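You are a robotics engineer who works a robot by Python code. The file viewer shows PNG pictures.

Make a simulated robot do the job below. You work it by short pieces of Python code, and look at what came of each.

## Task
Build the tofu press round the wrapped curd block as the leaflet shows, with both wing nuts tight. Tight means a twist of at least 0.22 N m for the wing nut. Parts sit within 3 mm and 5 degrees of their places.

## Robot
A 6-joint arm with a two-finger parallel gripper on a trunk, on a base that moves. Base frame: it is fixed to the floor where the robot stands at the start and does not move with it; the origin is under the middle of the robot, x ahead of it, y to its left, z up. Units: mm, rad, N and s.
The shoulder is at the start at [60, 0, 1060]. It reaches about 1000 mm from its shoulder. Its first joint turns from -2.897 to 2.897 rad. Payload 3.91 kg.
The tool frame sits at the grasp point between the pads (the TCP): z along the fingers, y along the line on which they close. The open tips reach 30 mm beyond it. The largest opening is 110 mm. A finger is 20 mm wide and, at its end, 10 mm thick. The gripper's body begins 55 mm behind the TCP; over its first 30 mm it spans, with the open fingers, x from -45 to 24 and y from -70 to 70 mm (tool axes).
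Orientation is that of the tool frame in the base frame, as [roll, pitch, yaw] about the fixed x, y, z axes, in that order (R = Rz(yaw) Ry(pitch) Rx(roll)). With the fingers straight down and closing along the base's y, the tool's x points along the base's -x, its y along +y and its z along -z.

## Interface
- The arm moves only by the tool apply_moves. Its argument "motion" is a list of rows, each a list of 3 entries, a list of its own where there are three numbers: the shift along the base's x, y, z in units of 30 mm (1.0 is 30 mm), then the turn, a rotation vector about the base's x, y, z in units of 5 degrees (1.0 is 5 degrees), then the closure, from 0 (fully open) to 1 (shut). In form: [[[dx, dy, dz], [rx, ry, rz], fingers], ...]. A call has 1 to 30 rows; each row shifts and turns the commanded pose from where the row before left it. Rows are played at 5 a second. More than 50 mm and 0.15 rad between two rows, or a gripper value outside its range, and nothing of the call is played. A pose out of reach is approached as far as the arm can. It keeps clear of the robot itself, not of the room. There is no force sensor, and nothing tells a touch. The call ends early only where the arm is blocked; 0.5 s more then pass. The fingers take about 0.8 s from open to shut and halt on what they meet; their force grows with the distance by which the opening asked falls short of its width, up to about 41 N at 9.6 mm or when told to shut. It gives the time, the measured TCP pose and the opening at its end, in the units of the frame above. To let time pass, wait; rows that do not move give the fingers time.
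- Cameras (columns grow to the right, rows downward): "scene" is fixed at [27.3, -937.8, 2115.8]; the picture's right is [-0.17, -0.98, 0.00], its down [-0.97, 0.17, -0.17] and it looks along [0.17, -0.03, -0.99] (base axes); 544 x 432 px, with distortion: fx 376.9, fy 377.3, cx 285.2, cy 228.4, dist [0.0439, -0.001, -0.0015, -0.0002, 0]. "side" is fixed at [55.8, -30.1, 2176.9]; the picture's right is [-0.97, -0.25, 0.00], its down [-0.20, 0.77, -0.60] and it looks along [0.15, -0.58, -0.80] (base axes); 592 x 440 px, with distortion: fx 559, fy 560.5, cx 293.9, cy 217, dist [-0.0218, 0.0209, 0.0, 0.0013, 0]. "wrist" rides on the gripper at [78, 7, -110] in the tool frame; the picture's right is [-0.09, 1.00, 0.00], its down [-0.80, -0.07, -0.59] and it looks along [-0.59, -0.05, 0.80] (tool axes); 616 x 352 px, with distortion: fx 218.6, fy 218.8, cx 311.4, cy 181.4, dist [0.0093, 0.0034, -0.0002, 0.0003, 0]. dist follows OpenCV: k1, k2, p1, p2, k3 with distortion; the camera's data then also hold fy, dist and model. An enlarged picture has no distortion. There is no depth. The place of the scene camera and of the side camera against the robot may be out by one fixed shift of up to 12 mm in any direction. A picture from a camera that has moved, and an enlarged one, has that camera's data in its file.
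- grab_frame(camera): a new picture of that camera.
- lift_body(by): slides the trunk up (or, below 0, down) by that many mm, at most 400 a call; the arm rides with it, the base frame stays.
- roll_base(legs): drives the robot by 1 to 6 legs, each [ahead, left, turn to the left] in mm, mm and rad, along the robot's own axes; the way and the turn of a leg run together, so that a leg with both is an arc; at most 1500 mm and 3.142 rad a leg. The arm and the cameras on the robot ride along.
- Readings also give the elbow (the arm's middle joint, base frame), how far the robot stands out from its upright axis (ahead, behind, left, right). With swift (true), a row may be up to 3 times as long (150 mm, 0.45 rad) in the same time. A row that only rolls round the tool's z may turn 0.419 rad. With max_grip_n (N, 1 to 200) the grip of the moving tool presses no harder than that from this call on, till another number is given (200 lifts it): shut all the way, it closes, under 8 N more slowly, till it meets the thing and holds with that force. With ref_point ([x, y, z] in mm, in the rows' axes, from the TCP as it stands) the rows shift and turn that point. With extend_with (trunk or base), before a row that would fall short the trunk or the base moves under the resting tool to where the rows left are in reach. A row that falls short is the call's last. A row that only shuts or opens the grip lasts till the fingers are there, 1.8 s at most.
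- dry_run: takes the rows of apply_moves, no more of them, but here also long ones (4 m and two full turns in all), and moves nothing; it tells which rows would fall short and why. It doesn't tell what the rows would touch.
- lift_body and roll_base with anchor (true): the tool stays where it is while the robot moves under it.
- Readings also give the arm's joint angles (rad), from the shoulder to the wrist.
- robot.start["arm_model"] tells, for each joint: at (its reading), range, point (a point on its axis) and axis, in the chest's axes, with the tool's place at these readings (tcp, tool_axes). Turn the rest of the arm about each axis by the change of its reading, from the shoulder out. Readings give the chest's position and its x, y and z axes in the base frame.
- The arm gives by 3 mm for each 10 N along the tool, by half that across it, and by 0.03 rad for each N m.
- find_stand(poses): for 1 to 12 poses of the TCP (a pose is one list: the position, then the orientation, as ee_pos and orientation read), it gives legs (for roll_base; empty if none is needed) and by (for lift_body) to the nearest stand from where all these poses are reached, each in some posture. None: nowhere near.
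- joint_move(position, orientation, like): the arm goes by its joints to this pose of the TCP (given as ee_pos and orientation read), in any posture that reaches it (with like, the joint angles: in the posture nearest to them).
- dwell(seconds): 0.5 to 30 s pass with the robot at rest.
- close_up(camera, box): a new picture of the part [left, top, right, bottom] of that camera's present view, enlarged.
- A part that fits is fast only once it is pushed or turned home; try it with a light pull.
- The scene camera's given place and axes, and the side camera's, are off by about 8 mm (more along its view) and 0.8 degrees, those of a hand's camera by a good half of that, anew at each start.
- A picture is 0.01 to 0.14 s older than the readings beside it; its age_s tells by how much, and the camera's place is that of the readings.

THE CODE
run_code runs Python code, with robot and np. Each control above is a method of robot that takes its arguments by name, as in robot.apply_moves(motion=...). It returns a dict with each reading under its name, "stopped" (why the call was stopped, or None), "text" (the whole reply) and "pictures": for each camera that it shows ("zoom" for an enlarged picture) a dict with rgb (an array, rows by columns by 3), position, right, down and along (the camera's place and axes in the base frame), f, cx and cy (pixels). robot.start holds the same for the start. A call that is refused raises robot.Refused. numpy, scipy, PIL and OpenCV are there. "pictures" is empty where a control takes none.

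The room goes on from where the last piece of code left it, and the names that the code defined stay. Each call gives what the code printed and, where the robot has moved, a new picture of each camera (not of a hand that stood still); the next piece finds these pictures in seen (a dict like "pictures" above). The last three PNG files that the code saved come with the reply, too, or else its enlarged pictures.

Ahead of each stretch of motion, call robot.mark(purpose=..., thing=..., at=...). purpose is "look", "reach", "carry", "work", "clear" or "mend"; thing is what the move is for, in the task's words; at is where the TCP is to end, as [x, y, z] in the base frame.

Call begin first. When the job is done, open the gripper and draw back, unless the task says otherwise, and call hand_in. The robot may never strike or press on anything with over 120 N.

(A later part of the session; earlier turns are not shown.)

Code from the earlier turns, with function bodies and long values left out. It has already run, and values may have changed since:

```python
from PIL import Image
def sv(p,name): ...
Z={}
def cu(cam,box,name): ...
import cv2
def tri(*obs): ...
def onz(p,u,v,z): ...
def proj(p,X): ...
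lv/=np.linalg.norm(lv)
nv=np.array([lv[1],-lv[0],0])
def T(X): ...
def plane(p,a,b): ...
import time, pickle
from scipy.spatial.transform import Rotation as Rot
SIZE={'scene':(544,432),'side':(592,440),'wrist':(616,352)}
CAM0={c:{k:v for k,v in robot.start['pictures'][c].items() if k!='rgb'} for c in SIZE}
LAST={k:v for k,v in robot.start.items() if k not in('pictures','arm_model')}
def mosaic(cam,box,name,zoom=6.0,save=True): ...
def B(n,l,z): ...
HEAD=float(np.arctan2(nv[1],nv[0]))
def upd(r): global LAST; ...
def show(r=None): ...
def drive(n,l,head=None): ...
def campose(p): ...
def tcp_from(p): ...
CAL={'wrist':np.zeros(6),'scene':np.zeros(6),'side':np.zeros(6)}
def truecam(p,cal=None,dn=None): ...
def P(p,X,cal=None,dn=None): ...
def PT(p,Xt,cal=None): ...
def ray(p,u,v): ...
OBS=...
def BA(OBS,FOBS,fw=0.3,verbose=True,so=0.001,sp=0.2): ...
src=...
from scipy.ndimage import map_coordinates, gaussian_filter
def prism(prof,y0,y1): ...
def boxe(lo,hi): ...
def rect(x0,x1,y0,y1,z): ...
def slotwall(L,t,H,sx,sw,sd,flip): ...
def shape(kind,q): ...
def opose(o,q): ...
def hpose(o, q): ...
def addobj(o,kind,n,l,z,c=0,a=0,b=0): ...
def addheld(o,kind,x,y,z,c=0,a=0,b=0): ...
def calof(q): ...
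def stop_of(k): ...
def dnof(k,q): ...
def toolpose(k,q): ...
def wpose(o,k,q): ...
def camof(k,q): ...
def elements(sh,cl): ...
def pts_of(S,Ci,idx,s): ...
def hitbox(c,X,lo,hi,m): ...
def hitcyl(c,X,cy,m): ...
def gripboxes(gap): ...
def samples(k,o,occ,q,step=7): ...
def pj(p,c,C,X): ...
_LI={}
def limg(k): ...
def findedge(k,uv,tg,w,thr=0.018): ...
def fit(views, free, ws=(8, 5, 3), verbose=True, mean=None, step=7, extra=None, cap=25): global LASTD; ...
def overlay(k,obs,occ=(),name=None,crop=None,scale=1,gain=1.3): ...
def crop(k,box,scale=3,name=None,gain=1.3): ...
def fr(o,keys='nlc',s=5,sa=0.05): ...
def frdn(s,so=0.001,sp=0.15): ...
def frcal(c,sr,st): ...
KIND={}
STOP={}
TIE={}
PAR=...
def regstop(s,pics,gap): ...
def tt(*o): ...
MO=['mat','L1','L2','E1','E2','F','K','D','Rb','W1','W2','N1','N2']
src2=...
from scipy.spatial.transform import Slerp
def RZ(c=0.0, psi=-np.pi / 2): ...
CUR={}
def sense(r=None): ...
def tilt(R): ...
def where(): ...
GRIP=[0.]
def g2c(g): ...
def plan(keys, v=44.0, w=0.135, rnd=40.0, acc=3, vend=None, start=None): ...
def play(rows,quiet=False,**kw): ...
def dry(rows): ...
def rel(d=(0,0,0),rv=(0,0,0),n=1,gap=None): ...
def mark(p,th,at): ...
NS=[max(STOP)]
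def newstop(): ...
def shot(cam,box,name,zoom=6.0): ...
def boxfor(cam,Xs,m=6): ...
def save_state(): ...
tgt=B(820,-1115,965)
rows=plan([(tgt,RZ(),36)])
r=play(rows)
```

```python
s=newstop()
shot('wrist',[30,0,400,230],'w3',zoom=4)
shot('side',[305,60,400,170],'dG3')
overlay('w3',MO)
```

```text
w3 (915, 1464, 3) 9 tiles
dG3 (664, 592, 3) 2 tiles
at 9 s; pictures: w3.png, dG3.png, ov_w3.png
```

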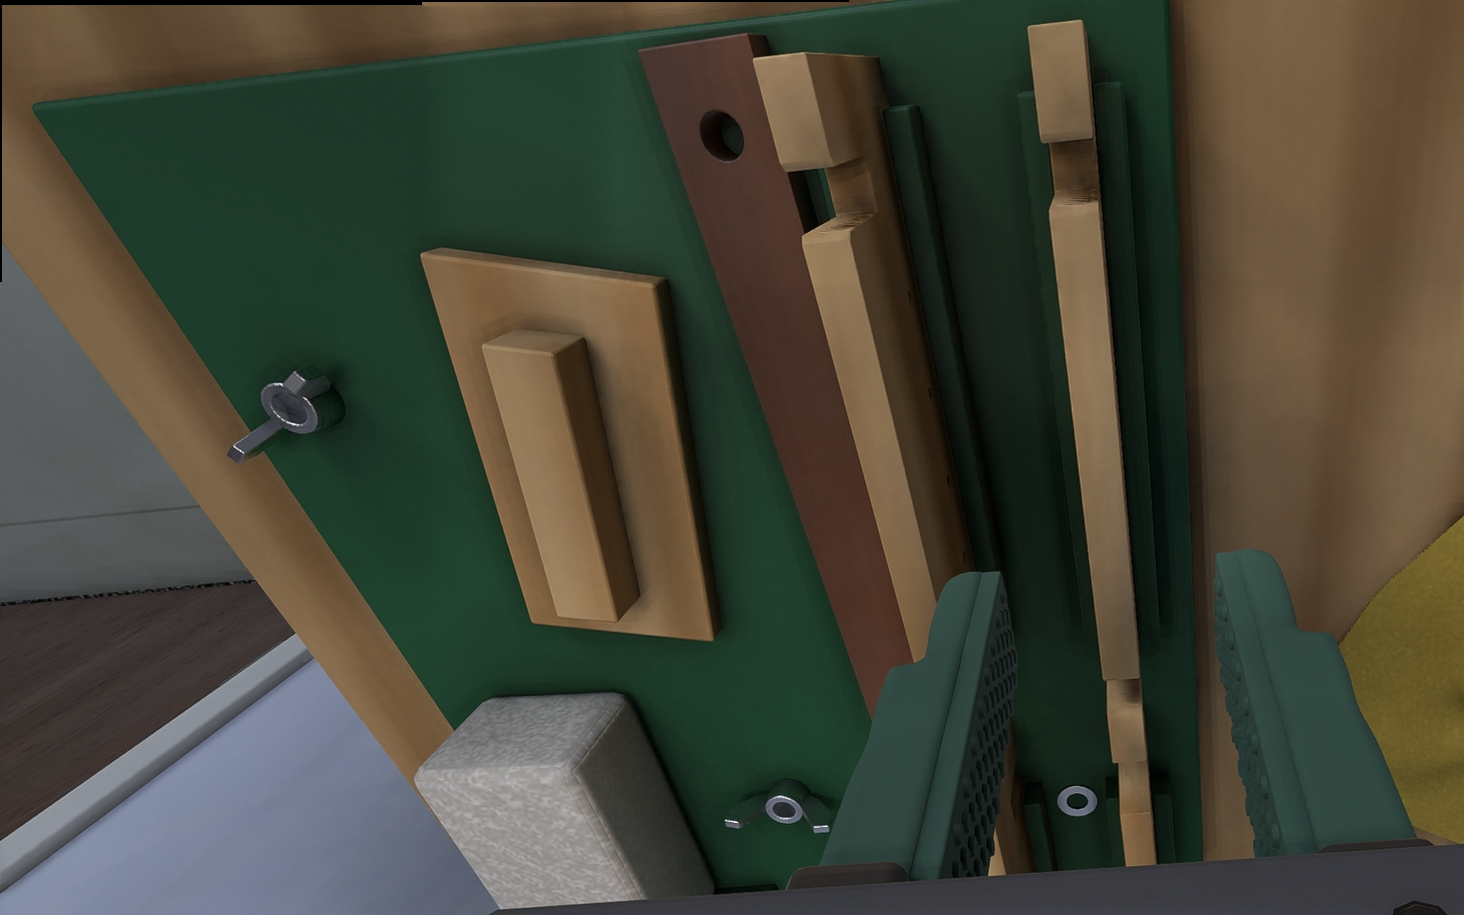

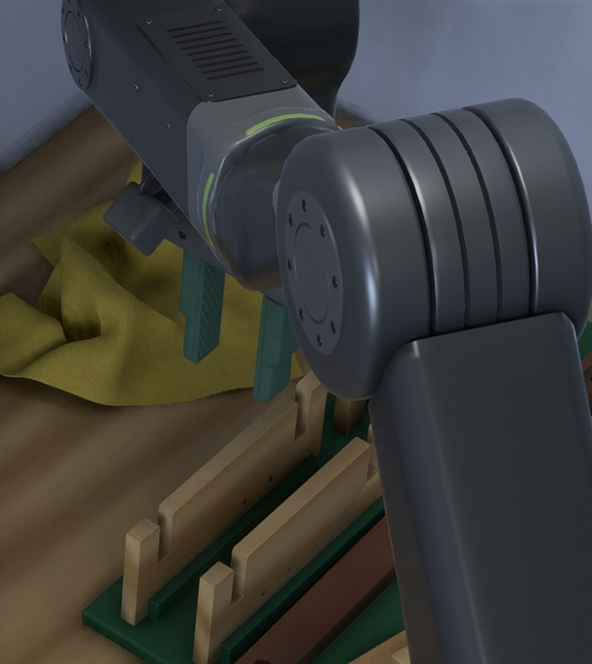

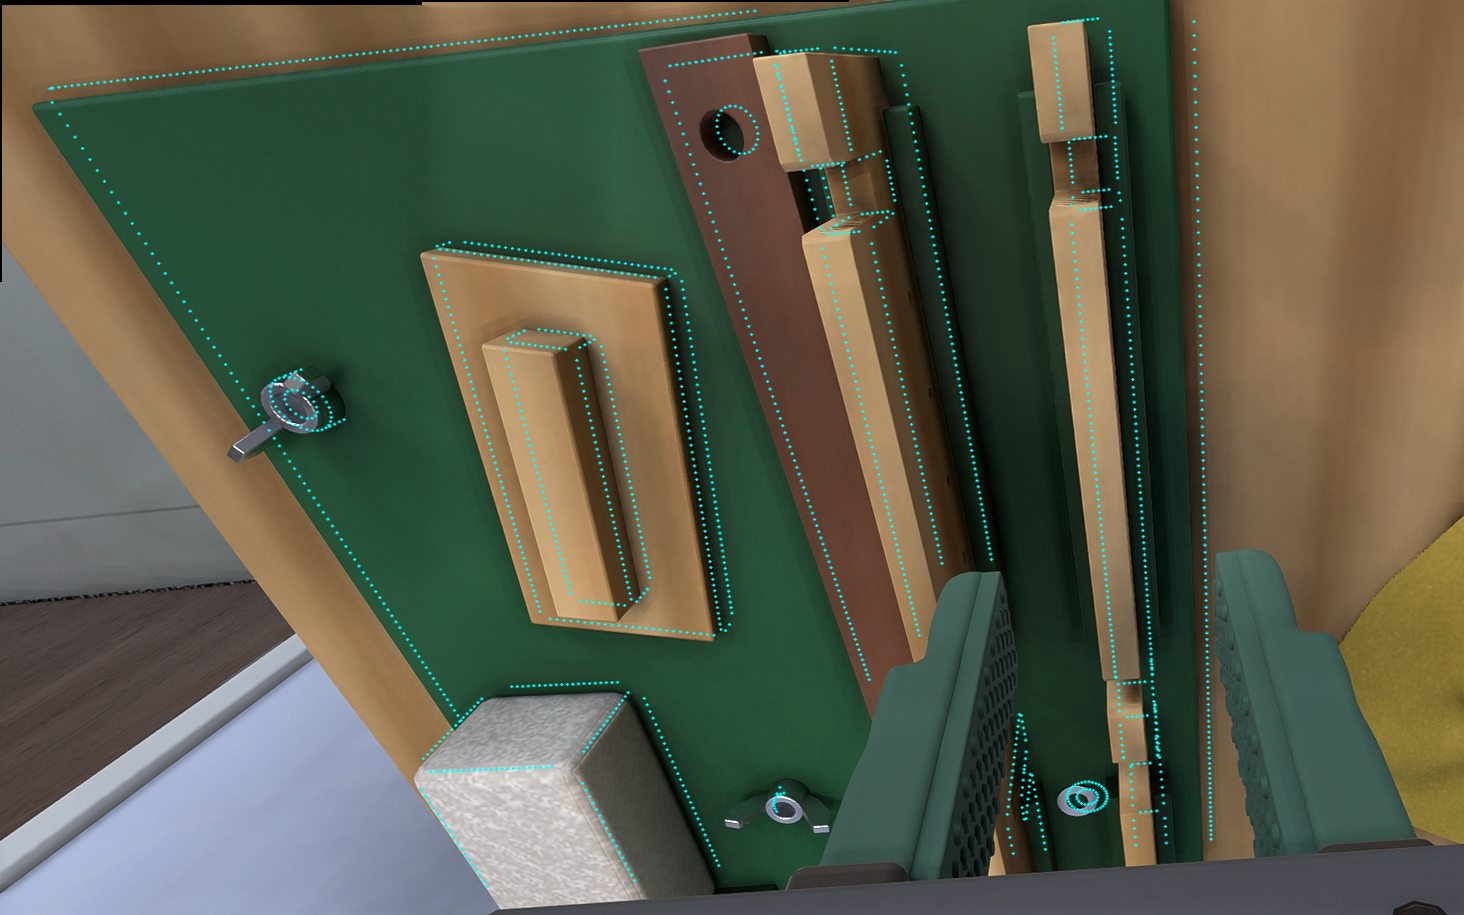

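```python
for n,uv in dict(nut1=(289,407),nut2=(783,809),bhL=(722,136),lidNL=(421,256),lidFL=(654,288),lidFR=(713,640),lidNR=(531,622)).items():OBS[n]['w3']=uv
OBS['w1']={'w3':(1076,801),'sM0':(536,237)}
OBS['L2a']={'w3':(754,58),'dM0':(162,366),'w2':(1140,667)};del OBS['L2a']
OBS['L1a']={'w3':(1083,20),'sM0':(180,53),'dM0':(71,315)}
del OBS['bNL']['base_side']
FOBS=[('w0',(9.4,-55,30),(325,154)),('w0',(-9.4,-55,30),(356,243)),('w0',(9.4,55,30),(964,100)),('w0',(-9.4,55,30),(951,196)),('w3',(9.4,-18.1,30),(1001,572)),('w3',(9.4,18.1,30),(1216,553))]
cal,PTS=BA(OBS,FOBS,fw=0.3)
for n,X in PTS.items():print(n,X.round(1),T(X))
```

```text
wrist [-0.0066 -0.0007  0.0001 -0.8875 -1.4271  2.4763] sd [0.0014 0.0028 0.0012 0.6248 0.3631 0.6832]
scene [-0.0055  0.0094  0.0054 10.6419  2.1803  6.1451] sd [0.0024 0.0042 0.001  5.2356 3.487  1.7906]
side [-0.0009 -0.0001  0.0015  3.9801 -8.6131 -1.4642] sd [0.0022 0.0034 0.0014 5.0418 2.8412 3.3498]
[[ 0.0016  0.0007 -0.0003 -0.142   0.0981 -0.1254]
 [-0.0007 -0.0003  0.0001  0.0028 -0.0763  0.023 ]
 [ 0.0001 -0.0002  0.0003  0.0227  0.0066 -0.0028]
 [-0.0002  0.0003 -0.0001  0.1053 -0.0242  0.1004]]
('lidFL', 'w3', array([ 0.4, -2.3]))
('lidNL', 'sM0', array([ 2.4, -1.4]))
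('lidNL', 'w3', array([ 0.2, -2.9]))
('bNR', 'base_side', array([-0.3, -2.1]))
((9.4, -55, 30), 'w0', array([2.1, 0.4]))
((9.4, 55, 30), 'w0', array([-2.3,  1.1]))
((-9.4, 55, 30), 'w0', array([-2.5,  0.5]))
((9.4, 18.1, 30), 'w3', array([-4.3,  2.2]))
nut1 [   48.8 -1240.1   819. ] [  587.2 -1093.3   819. ]
nut2 [   59.5 -1426.5   818.2] [  678.5 -1256.2   818.2]
bhL [  202.3 -1257.1   822.2] [  732.6 -1041.4   822.2]
bhR [  118.4 -1443.4   822.4] [  738.8 -1245.6   822.4]
lidFL [  161.1 -1271.    817.4] [  701.6 -1071.9   817.4]
lidNL [  115.8 -1234.7   817.8] [  645.1 -1059.1   817.8]
lidNR [   47.6 -1320.9   818.6] [  621.5 -1166.6   818.6]
lidFR [   92.9 -1357.5   817.8] [  678.3 -1179.5   817.8]
matNR [ -107.  -1504.9   807.3] [  563.2 -1399.6   807.3]
matFL [  308.9 -1285.4   804. ] [  840.9 -1020.1   804. ]
matFR [  143.7 -1626.9   805.3] [  842.  -1399.4   805.3]
postL [ 675.7 -408.5  939.1] [786.3 -71.1 939.1]
postR [ 594.8 -596.3  939.9] [ 795.9 -275.4  939.9]
bNL [ 611.6 -356.5  827.2] [706.  -52.5 827.2]
bFL [ 757.7 -418.8  827. ] [864.6 -44.5 827. ]
bNR [ 511.6 -586.   828.9] [ 716.6 -302.6  828.9]
grN [ 639.7 -411.   828.3] [755.1 -89.1 828.3]
tFL [ 474.8 -198.7  799.7] [513.9  29.4 799.7]
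w1 [  155.3 -1488.5   809.9] [  791.8 -1270.    809.9]
L1a [  286.9 -1285.1   876.8] [  821.  -1029.5   876.8]
at 9 s; pictures: none, as the robot has not moved
```

```python
CAL.update(cal)
for c in CAL:
    for i in range(6):PAR[c+str(i)]=CAL[c][i]
for o in MO: PAR[o+'.n']-=3.7;PAR[o+'.l']+=0.5;PAR[o+'.z']+=0.7
PAR['Bs.n']-=1.6;PAR['Bs.l']-=2.7;PAR['rL']=239;PAR['hH']=16;PAR['hL']=77
_shape0=shape
def shape(kind,q):
    if kind.startswith('rack'):
        L=float(kind[4:]);return dict(boxes=[((-L/2,-14,-1),(L/2,14,9))])
    return _shape0(kind,q)
RK=[]
for o,L in(('L1',140),('L2',140),('E1',54),('E2',54),('F',84)):
    addobj('r'+o,'rack%d'%L,PAR[o+'.n'],PAR[o+'.l'],PAR[o+'.z']);RK.append('r'+o)
for o in MO[1:]:TIE[o+'.z']=lambda q:q['mat.z']
def fing(q):
    cal=calof(q);r=[]
    for k,Xt,uv in FOBS: r+=list((PT(k,(np.sign(Xt[0])*q['fw'],Xt[1]+np.sign(Xt[1])*q['fg'],q['fz']),cal)-uv)/2.0)
    return r
PAR.update(fw=9.4,fg=0.,fz=30.)
dims={k:2 for k in 'lL lt lH lsx lsw lsd eL et eH esx esw esd fL ft fW mL mW kL kW kH dL dW dH hL hW hH rL rW rH rx rr wR wr nH nR nr bL bW bH gL gy gw px ph pr sh sr'.split()}
free=dict(dims);free.update(frcal('wrist',0.006,3));free.update(frcal('scene',0.01,9));free.update(frcal('side',0.01,9))
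for s in range(4):free.update(frdn(s))
for o in MO:free.update(fr(o,'nl' if KIND[o] in('washer','nut') else 'nlc'))
free.update(fr('mat','z'));free.update(fr('Bs','nlzc'));free.update(fw=1,fg=0.5,fz=0.5)
mean={k:0. for k in free if k[:-1] in('wrist','scene','side')};mean.update(fz=30,fg=0)
V={k:(MO,RK) for k in('sM0','dM0','w1a','w2','w3')};V.update({k:(['Bs'],[]) for k in('sB0','dB0','w1b','w0')})
t0=time.time();fit(V,free,ws=(10,6,4,3),mean=mean,extra=fing);print(time.time()-t0)
overlay('w3',MO,RK);overlay('w2',MO,RK);overlay('w1b',['Bs'],crop=(300,500,900,950),scale=2)
```

```text
lL=169.37(0.21)  lt=9.93(0.05)  lH=65.42(0.16)  lsx=61.70(0.10)  lsw=11.07(0.12)  lsd=29.86(0.27)  eL=117.41(0.29)  et=9.96(0.09)  eH=59.41(0.15)  esx=36.02(0.16)  esw=11.70(0.31)  esd=30.44(0.44)  fL=110.38(0.43)  ft=5.85(0.12)  fW=58.46(0.27)  mL=378.79(0.28)  mW=279.69(0.20)  kL=104.78(0.22)  kW=55.50(0.12)  kH=45.63(0.17)  dL=110.42(0.13)  dW=58.57(0.10)  dH=9.12(0.12)  hL=79.14(0.18)  hW=17.62(0.11)  hH=17.93(0.12)  rL=239.22(0.25)  rW=25.81(0.11)  rH=13.50(0.14)  rx=101.74(0.13)  rr=4.86(0.07)  wR=8.03(0.11)  wr=4.08(0.13)  nH=9.58(0.14)  nR=7.04(0.06)  nr=4.09(0.08)  bL=249.27(0.22)  bW=159.43(0.19)  bH=26.93(0.21)  gL=171.43(0.35)  gy=35.96(0.07)  gw=11.31(0.12)  px=101.90(0.09)  ph=82.27(0.26)  pr=8.85(0.05)  sh=111.80(0.33)  sr=4.03(0.14)  wrist0=-0.0070(0.0007)  wrist1=-0.0047(0.0008)  wrist2=0.0000(0.0008)  wrist3=0.03(0.32)  wrist4=-1.40(0.18)  wrist5=1.93(0.70)  scene0=-0.0045(0.0007)  scene1=0.0092(0.0010)  scene2=0.0070(0.0006)  scene3=10.42(1.27)  scene4=-0.18(1.02)  scene5=5.38(0.96)  side0=-0.0040(0.0007)  side1=0.0006(0.0008)  side2=0.0007(0.0007)  side3=6.64(1.43)  side4=-7.77(0.99)  side5=-7.95(1.34)  dn0.0=-0.0004(0.0009)  dn0.1=0.0001(0.0009)  dn0.2=-0.0006(0.0009)  dn0.3=-0.01(0.1481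)  dn0.4=-0.03(0.1480)  dn0.5=0.01(0.1480)  dn1.0=-0.0004(0.0006)  dn1.1=-0.0001(0.0007)  dn1.2=0.0005(0.0006)  dn1.3=-0.01(0.1431)  dn1.4=0.01(0.1429)  dn1.5=0.00(0.1396)  dn2.0=0.0009(0.0006)  dn2.1=0.0001(0.0008)  dn2.2=0.0002(0.0006)  dn2.3=-0.03(0.1432)  dn2.4=0.14(0.1332)  dn2.5=0.03(0.1367)  dn3.0=-0.0006(0.0008)  dn3.1=-0.0002(0.0007)  dn3.2=-0.0001(0.0007)  dn3.3=0.04(0.1471)  dn3.4=-0.12(0.1411)  dn3.5=-0.04(0.1344)  mat.n=701.55(0.20)  mat.l=-1208.12(0.30)  mat.c=0.0044(0.0008)  L1.n=816.41(0.19)  L1.l=-1113.94(0.30)  L1.c=0.0048(0.0009)  L2.n=766.53(0.18)  L2.l=-1114.17(0.28)  L2.c=0.0045(0.0011)  E1.n=817.16(0.25)  E1.l=-1283.54(0.39)  E1.c=0.0054(0.0018)  E2.n=767.31(0.24)  E2.l=-1283.92(0.36)  E2.c=0.0047(0.0017)  F.n=712.68(0.27)  F.l=-1333.99(0.42)  F.c=0.0059(0.0020)  K.n=608.59(0.21)  K.l=-1252.13(0.28)  K.c=-0.0255(0.0018)  D.n=662.44(0.18)  D.l=-1119.13(0.23)  D.c=-0.2149(0.0013)  Rb.n=736.26(0.19)  Rb.l=-1143.12(0.28)  Rb.c=0.0298(0.0009)  W1.n=792.28(0.27)  W1.l=-1269.43(0.37)  W2.n=795.08(0.34)  W2.l=-1382.94(0.44)  N1.n=588.14(0.19)  N1.l=-1093.26(0.22)  N2.n=679.39(0.24)  N2.l=-1255.76(0.31)  mat.z=810.38(0.74)  Bs.n=789.53(0.64)  Bs.l=-174.82(0.47)  Bs.z=831.07(0.87)  Bs.c=0.0497(0.0008)  fw=9.55(0.17)  fg=0.62(0.20)  fz=30.01(0.49)
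res sM0/mat:477,0.40 sM0/L1:125,0.11 sM0/L2:122,0.11 sM0/E1:114,0.06 sM0/E2:107,0.12 sM0/F:80,0.10 sM0/K:116,0.58 sM0/D:196,0.10 sM0/Rb:227,0.08 sM0/W1:32,0.07 sM0/W2:38,0.13 sM0/N1:37,0.11 sM0/N2:36,0.17 dM0/mat:297,0.40 dM0/L1:139,0.13 dM0/L2:141,0.18 dM0/E1:112,0.19 dM0/E2:115,0.12 dM0/F:79,0.12 dM0/K:115,0.48 dM0/D:192,0.20 dM0/Rb:203,0.18 dM0/W1:7,0.08 dM0/N1:41,0.21 dM0/N2:38,0.24 w1a/mat:168,0.65 w1a/L2:55,0.21 w1a/E1:62,0.13 w1a/E2:175,0.11 w1a/F:61,0.14 w1a/K:91,0.50 w1a/D:236,0.41 w1a/Rb:146,0.08 w1a/W1:3,0.43 w1a/N1:41,0.25 w1a/N2:36,0.41 w2/mat:571,0.55 w2/L1:36,0.37 w2/L2:143,0.21 w2/E2:72,0.19 w2/F:142,0.13 w2/K:220,0.80 w2/D:262,0.21 w2/Rb:170,0.11 w2/W2:16,0.35 w2/N1:53,0.34 w2/N2:44,0.30 w3/mat:109,0.42 w3/L1:286,0.39 w3/L2:208,0.36 w3/E1:55,0.34 w3/E2:19,0.20 w3/K:118,0.79 w3/D:413,0.38 w3/Rb:147,0.27 w3/W1:53,0.09 w3/N1:52,0.45 w3/N2:23,0.38 sB0/Bs:606,0.18 dB0/Bs:842,0.23 w1b/Bs:84,0.15 w0/Bs:118,0.12
15.290338516235352
at 9 s; pictures: ov_w3.png, ov_w2.png, ov_w1b.png
```

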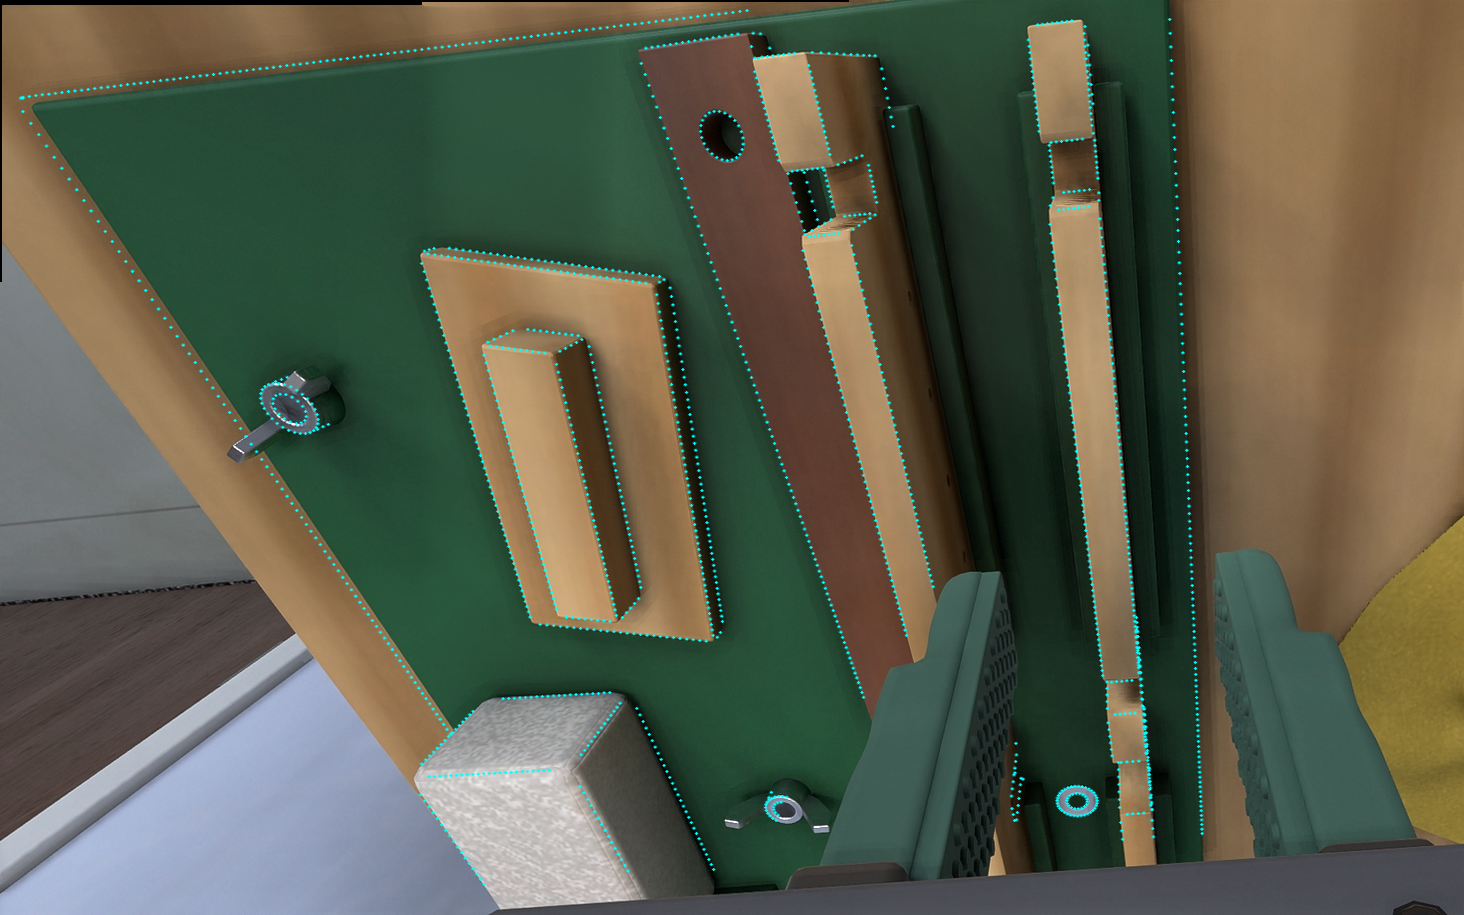

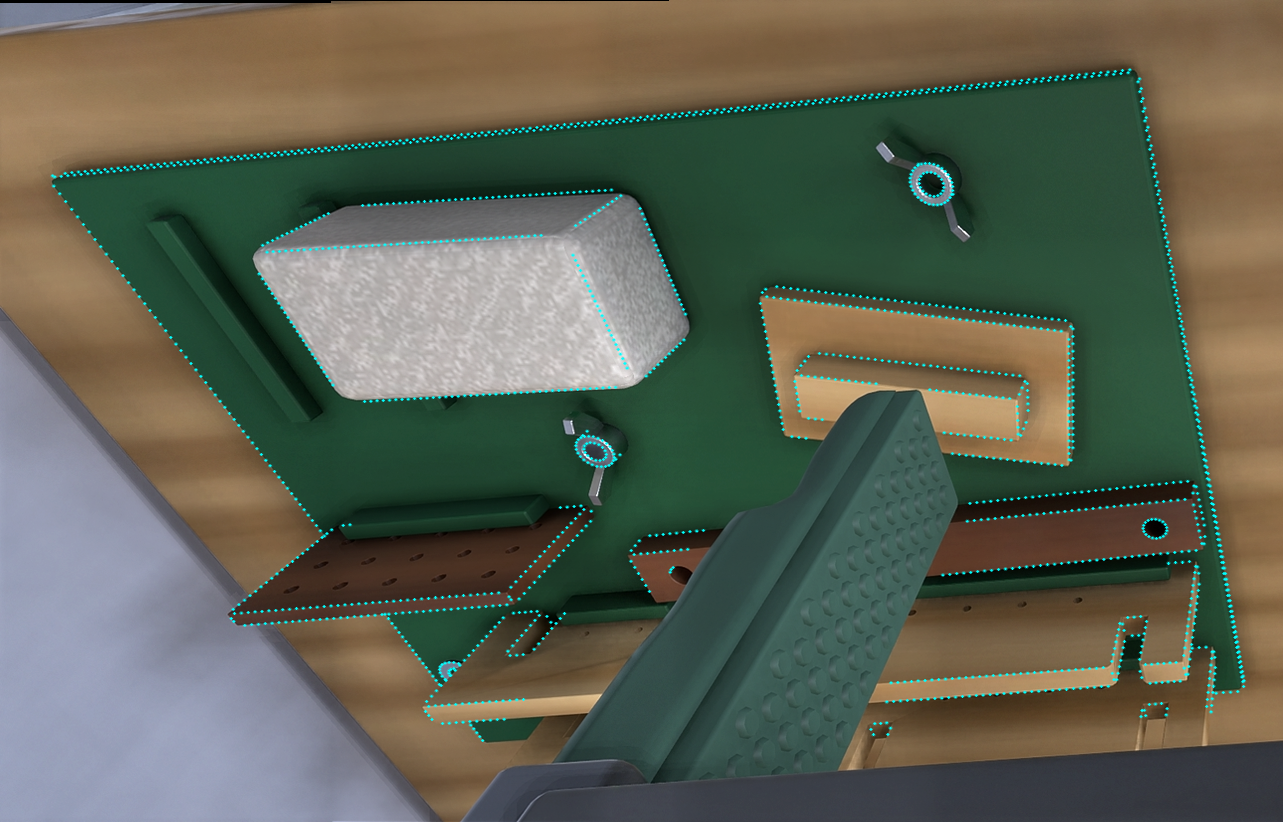

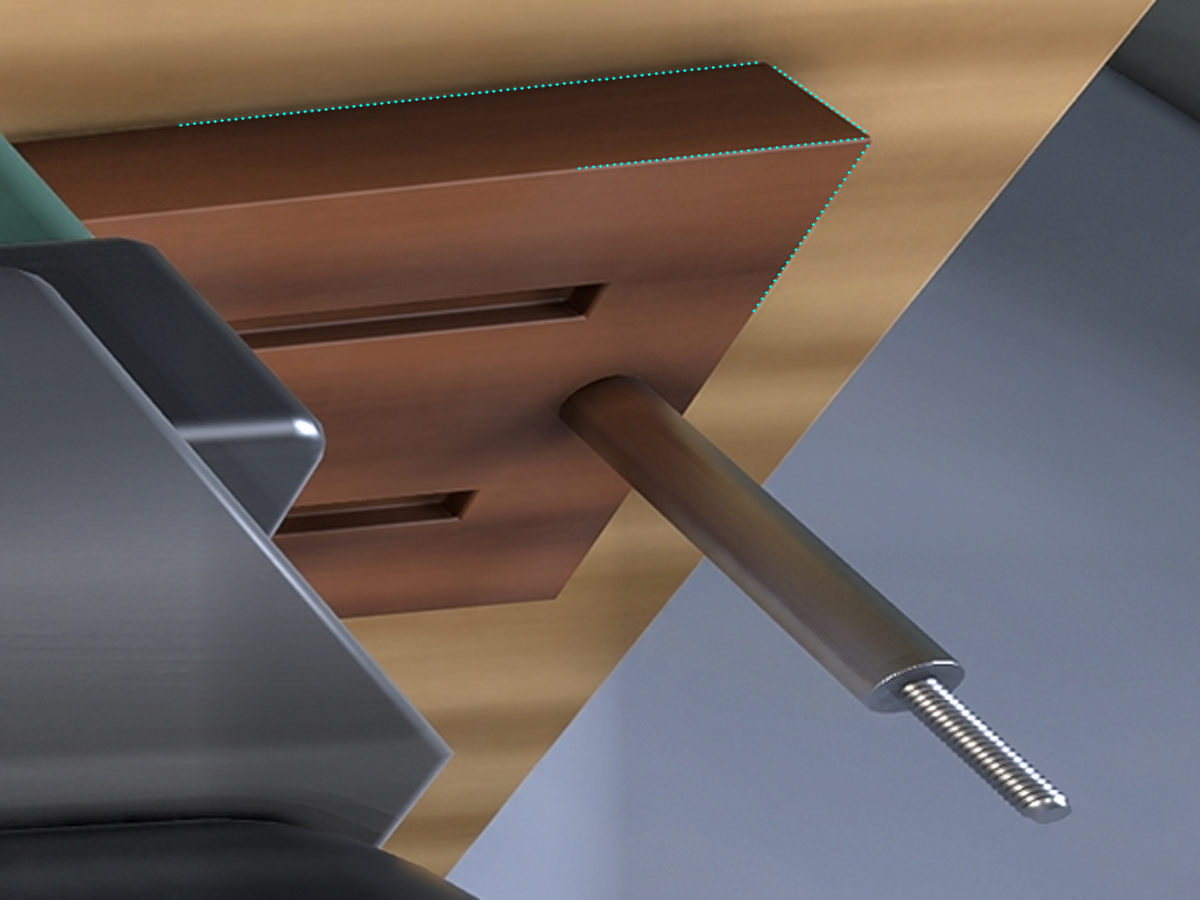

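```python
PAR['mH']=6;free['mH']=2;PAR['mL']=378;PAR['mW']=278
import io,contextlib
fit(V,free,ws=(10,6,4,3),mean=mean,extra=fing,verbose=False)
def pp(*pre):print('  '.join('%s=%.*f'%(k,4 if (k[-2:] in('.a','.b','.c') or k[:-1] in('wrist','scene','side')) else 2,v) for k,v in PAR.items() if any(k.startswith(p) for p in pre)))
pp('wrist','m','L1','L2','Bs','l','f','bH')
save_state()
tgt=B(PAR['L1.n'],PAR['L1.l'],PAR['mat.z']+PAR['lH']);Rg=RZ(PAR['L1.c'])
mark('reach','long wall',tgt)
r=play(plan([(tgt,Rg)],v=30))
print('target',T(tgt))
```

```text
bH=26.93  lL=169.34  lt=9.93  lH=65.41  lsx=61.68  lsw=11.05  lsd=29.87  fL=110.35  ft=5.87  fW=58.34  mL=378.75  mW=279.11  mH=7.80  wrist0=-0.0073  wrist1=-0.0043  wrist2=-0.0004  wrist3=0.1514  wrist4=-1.4723  wrist5=1.5638  mat.n=701.77  mat.l=-1207.91  mat.z=810.57  mat.a=0.0000  mat.b=0.0000  mat.c=0.0053  L1.n=816.41  L1.l=-1113.72  L1.z=810.57  L1.a=0.0000  L1.b=0.0000  L1.c=0.0052  L2.n=766.52  L2.l=-1113.96  L2.z=810.57  L2.a=0.0000  L2.b=0.0000  L2.c=0.0050  Bs.n=788.98  Bs.l=-174.75  Bs.z=831.45  Bs.a=0.0000  Bs.b=0.0000  Bs.c=0.0501  fw=9.58  fg=0.70  fz=29.96
t 10.9 TCP [  818.86 -1111.97   874.79] read [  818.2 -1112.5   875.3] yaw,lean n,l [ 0.0016  0.0019 -0.0014] gap 36.2 q [0.581, 1.168, 0.0, 0.827, 0.0, 1.143, 0.991] chest 1059.2 stop None
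target [  816.4 -1113.7   876. ]
at 11 s; pictures: scene, wrist, side
```

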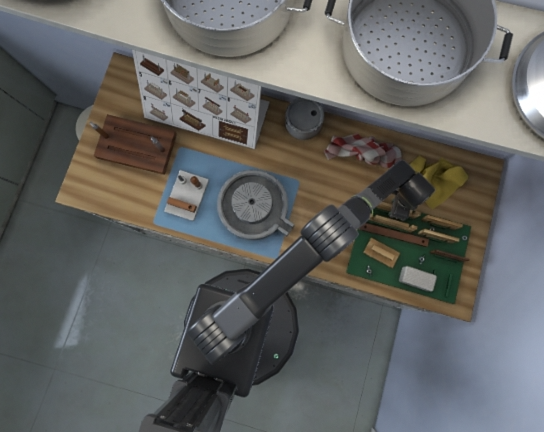

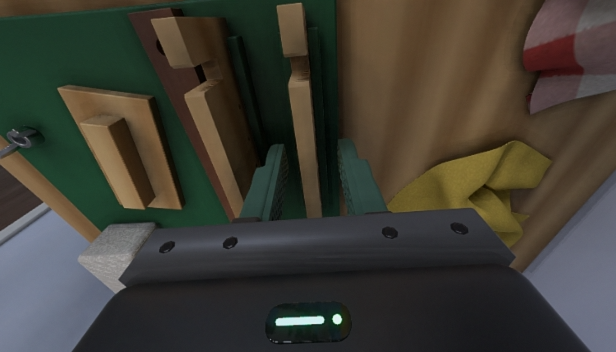

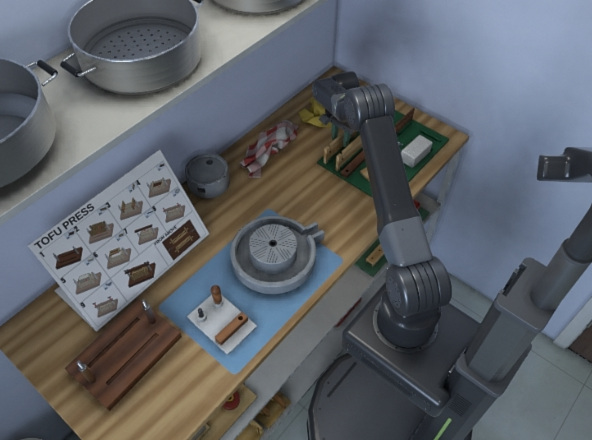

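```python
s=newstop()
shot('wrist',[55,0,400,230],'w4',zoom=4)
V['w4']=(MO,RK);free.update(frdn(4))
fit({'w4':(MO[1:],RK)},frdn(4,0.003,2),ws=(10,6,4,3))
overlay('w4',MO,RK)
```

```text
w4 (915, 1368, 3) 9 tiles
dn4.0=0.0013(0.0006)  dn4.1=-0.0011(0.0004)  dn4.2=0.0000(0.0003)  dn4.3=-0.78(0.03)  dn4.4=0.43(0.02)  dn4.5=0.80(0.09)
res w4/L1:278,0.39 w4/L2:299,0.38 w4/K:26,0.40 w4/D:553,0.64 w4/Rb:158,0.12
at 11 s; pictures: w4.png, ov_w4.png
```

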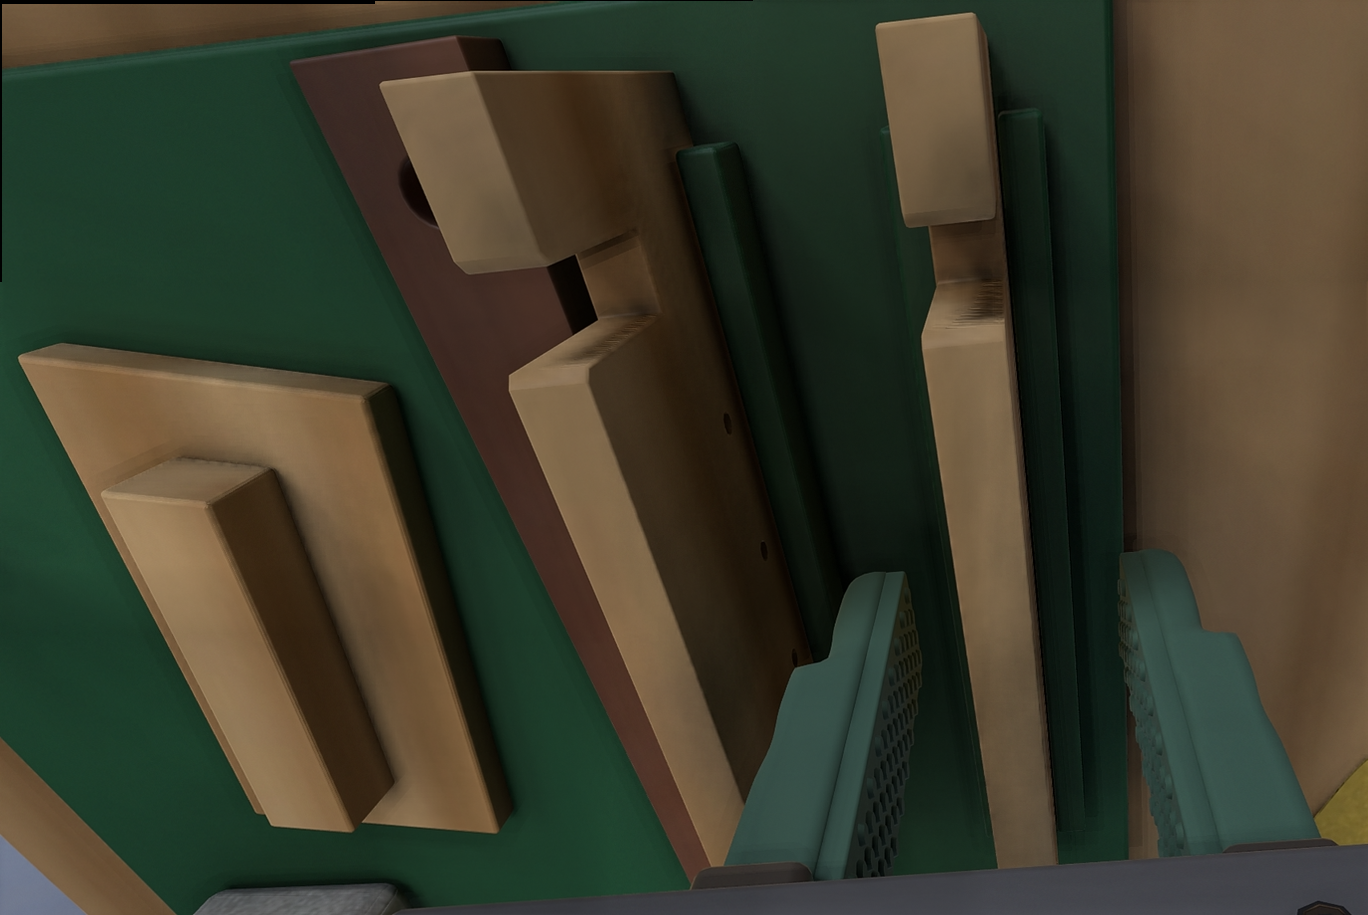

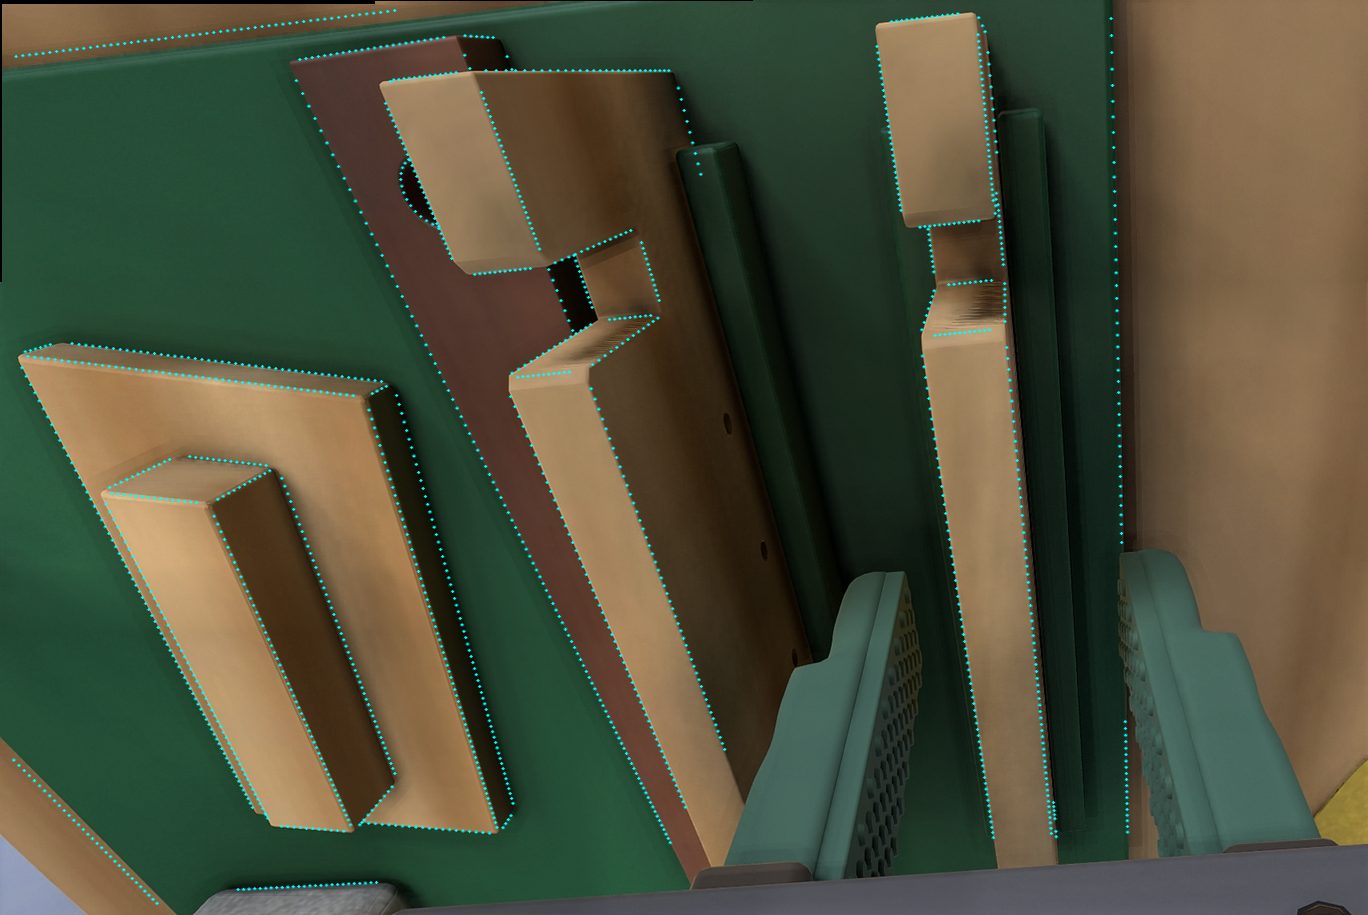

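```python
MP=MO[1:]
for k in('sM0','dM0','w1a','w2','w3','w4'):V[k]=(MP,RK)
for k in('mL','mW','mH','mat.n','mat.l','mat.c'):free.pop(k,None)
for s in range(5):free.update(frdn(s,0.001,0.3))
fit(V,free,ws=(6,4,3),mean=mean,extra=fing,verbose=False)
pp('wrist','scene','side','dn','mat.z','L1','L2','Bs','l','f','e','bH')
```

```text
bH=26.96  lL=169.53  lt=9.86  lH=65.26  lsx=61.77  lsw=11.08  lsd=30.09  eL=117.48  et=9.98  eH=59.18  esx=36.04  esw=11.70  esd=30.11  fL=110.47  ft=5.87  fW=58.24  wrist0=-0.0075  wrist1=-0.0039  wrist2=-0.0004  wrist3=-0.0526  wrist4=-1.6113  wrist5=1.7616  scene0=-0.0045  scene1=0.0094  scene2=0.0074  scene3=10.6609  scene4=-0.1035  scene5=5.8117  side0=-0.0038  side1=0.0007  side2=0.0011  side3=6.4657  side4=-7.7989  side5=-7.7606  mat.z=810.03  L1.n=816.76  L1.l=-1114.01  L1.z=810.03  L1.a=0.0000  L1.b=0.0000  L1.c=0.0051  L2.n=766.84  L2.l=-1114.26  L2.z=810.03  L2.a=0.0000  L2.b=0.0000  L2.c=0.0046  Bs.n=789.33  Bs.l=-174.50  Bs.z=830.99  Bs.a=0.0000  Bs.b=0.0000  Bs.c=0.0500  fw=9.56  fg=0.62  fz=29.94  dn0.0=-0.00  dn0.1=0.00  dn0.2=-0.00  dn0.3=-0.03  dn0.4=-0.06  dn0.5=0.03  dn1.0=-0.00  dn1.1=-0.00  dn1.2=0.00  dn1.3=0.01  dn1.4=0.07  dn1.5=-0.07  dn2.0=0.00  dn2.1=-0.00  dn2.2=0.00  dn2.3=-0.08  dn2.4=0.21  dn2.5=0.00  dn3.0=-0.00  dn3.1=-0.00  dn3.2=-0.00  dn3.3=0.44  dn3.4=-0.38  dn3.5=-0.31  dn4.0=0.00  dn4.1=-0.00  dn4.2=-0.00  dn4.3=-0.36  dn4.4=0.19  dn4.5=0.35
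at 11 s; pictures: none, as the robot has not moved
```

```python
CMD=dict(p=B(820,-1115,965)+(tgt-STOP[3]['tcp']),R=Rg@STOP[3]['R'].T@RZ())
_play0=play;TRK=[]
def play(rows,quiet=False,**kw):
    r=_play0(rows,quiet,**kw)
    for d,rv,c in rows:
        CMD['p']=CMD['p']+np.array(d)*30;CMD['R']=Rot.from_rotvec(np.array(rv)*np.radians(5)).as_matrix()@CMD['R']
    e=CUR['tcp']-CMD['p'];er=Rot.from_matrix(CUR['R']@CMD['R'].T).as_rotvec();TRK.append((e,er,LAST['joint angles']))
    if not quiet: print('   meas-cmd',np.round([e@nv,e@lv,e[2]],2),'rot about n,l,z',np.round([er@nv,er@lv,er[2]],4))
    return r
r=play(rel((-1.7,-1.0,0),gap=22)+rel(gap=0),max_grip_n=40)
```

```text
t 11.7 TCP [  815.95 -1113.94   876.31] read [  816.2 -1114.8   875.1] yaw,lean n,l [ 0.0016 -0.0016  0.    ] gap 9.5 q [0.585, 1.166, 0.0, 0.826, 0.0, 1.147, 0.988] chest 1059.2 stop None
   meas-cmd [-0.94  1.33  0.68] rot about n,l,z [-0.0008 -0.0008 -0.002 ]
at 12 s; pictures: scene, wrist, side
```

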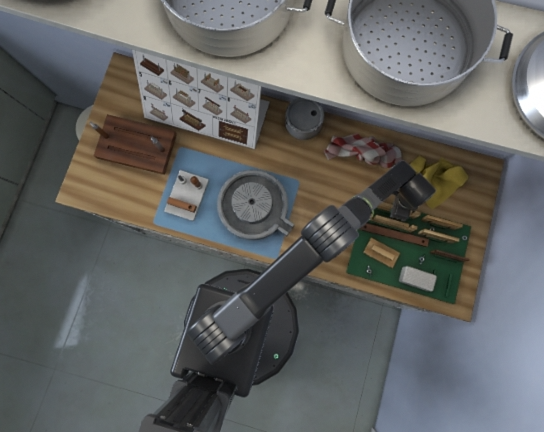

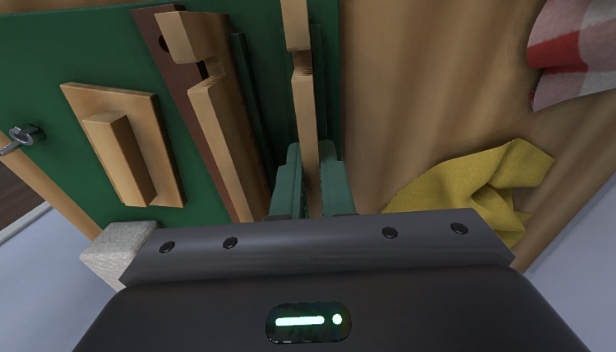

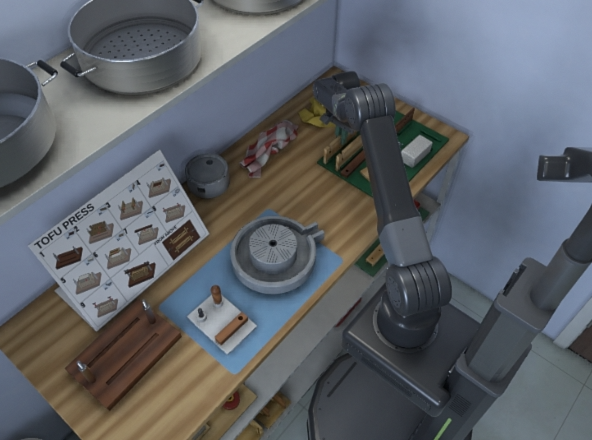

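```python
s=newstop()
shot('wrist',[140,0,380,230],'w5',zoom=4)
addheld('H1','long',0,0,66.3)
fit({'w5':(['L2','Rb'],RK+['H1'])},frdn(5,0.002,1),ws=(10,6,4,3))
fit({'w5':(['H1'],RK+['L2'])},fr('H1','xyzabc',3,0.02),ws=(12,6,4,3))
overlay('w5',['H1','L2','Rb'],RK)
BIAS=dict(p=B(-1,1.4,0))
def go(keys,dryrun=False,**kw):
    pk={k:kw.pop(k) for k in('v','w','rnd','acc') if k in kw}
    rows=plan([(np.array(k[0])-BIAS['p'],)+tuple(k[1:]) for k in keys],start=(CMD['p'],CMD['R']),**pk)
    if dryrun: dry(rows);return rows
    return play(rows,**kw)
def bpt(x,y,z,o='Bs'):
    R,t=opose(o,PAR);return R@np.array([x,y,z],float)+t
# part y axis points to -n, so the far groove is y=-gy
far=bpt(0,-PAR['gy'],0);print(T(far))
keys=[(B(816,-1114,1020),),(far+[0,0,189],RZ(PAR['Bs.c'])),(far+[0,0,165],)]
go(keys,dryrun=True,rnd=[70,12])
```

```text
w5 (915, 956, 3) 6 tiles
dn5.0=-0.0001(0.0008)  dn5.1=-0.0011(0.0008)  dn5.2=0.0004(0.0007)  dn5.3=0.87(0.11)  dn5.4=0.02(0.04)  dn5.5=-0.34(0.20)
res w5/L2:335,0.24 w5/Rb:152,0.09
H1.x=1.12(0.28)  H1.y=0.15(0.10)  H1.z=62.65(0.48)  H1.a=0.0023(0.0013)  H1.b=-0.0126(0.0042)  H1.c=0.0014(0.0010)
res w5/H1:217,0.12
[ 825.2 -172.7  831. ]
27 rows: every row is in reach
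at 12 s; pictures: scene, wrist, side, w5.png, ov_w5.png
```

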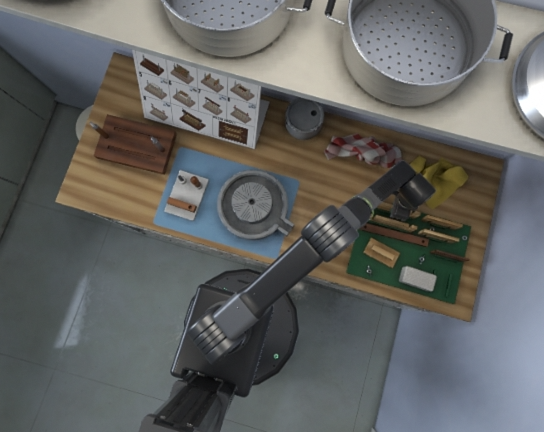

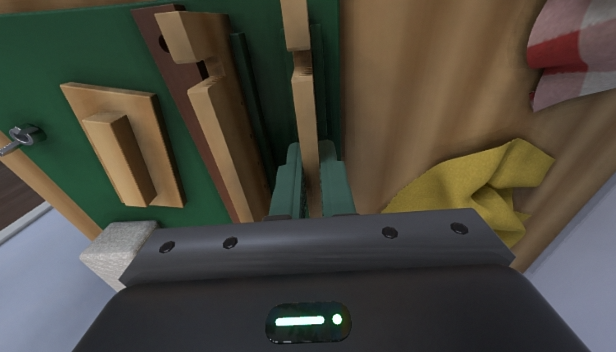

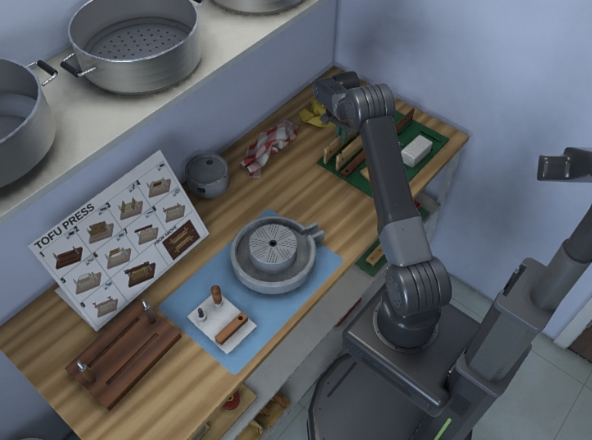

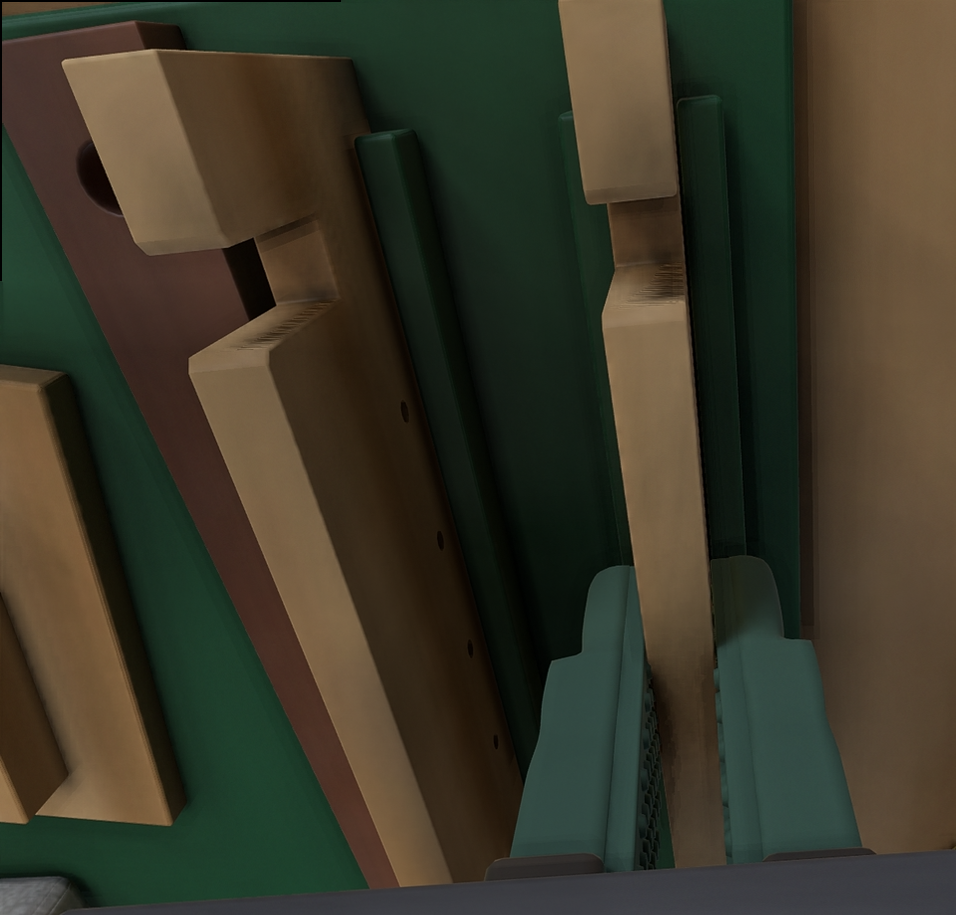

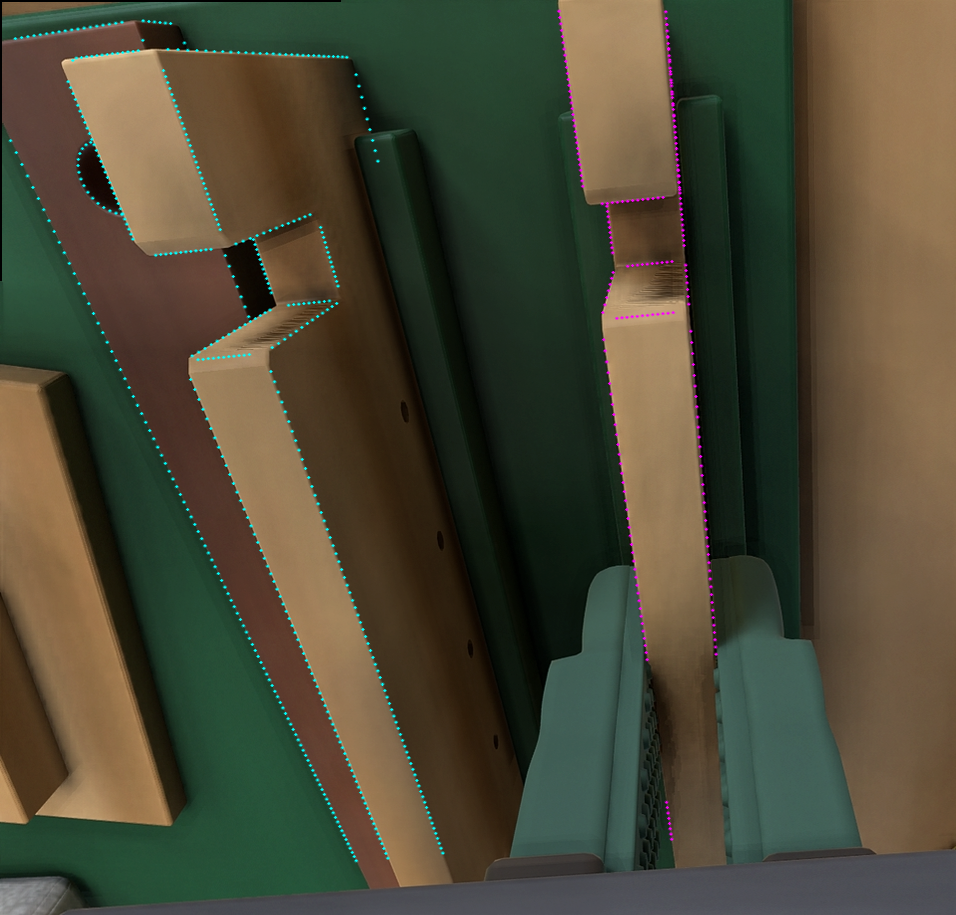

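```python
def hold(o,k,name):
    R,t=opose(o,PAR);Rt,tt_=toolpose(k,PAR);Rh=Rt.T@R;th=Rt.T@(t-tt_);e=Rot.from_matrix(np.diag([1.,-1,-1])@Rh).as_euler('xyz')
    addheld(name,KIND[o],*th,a=e[0],b=e[1],c=e[2]);pp(name+'.')
fit({'w5':(['L1'],RK+['L2'])},{**fr('L1','nlc',1,0.005),'L1.a':0.005},ws=(6,4,3))
hold('L1','w5','H1')
mark('carry','long wall',far+[0,0,60])
r=go(keys,rnd=[70,12])
```

```text
L1.n=816.89(0.11)  L1.l=-1113.67(0.05)  L1.c=0.0047(0.0010)  L1.a=-0.0026(0.0014)
res w5/L1:206,0.27
H1.x=-0.16  H1.y=0.21  H1.z=65.94  H1.a=-0.0032  H1.b=0.0004  H1.c=0.0027
t 17.8 TCP [ 824.5  -170.88  996.34] read [ 825.  -170.3  995.6] yaw,lean n,l [0.0512 0.0002 0.0008] gap 9.4 q [-0.836, 1.206, 0.0, 0.387, 0.0, 1.545, 2.36] chest 1059.5 stop None
   meas-cmd [-1.75  3.22  0.35] rot about n,l,z [ 0.0008 -0.0002  0.0012]
at 18 s; pictures: scene, wrist, side
```

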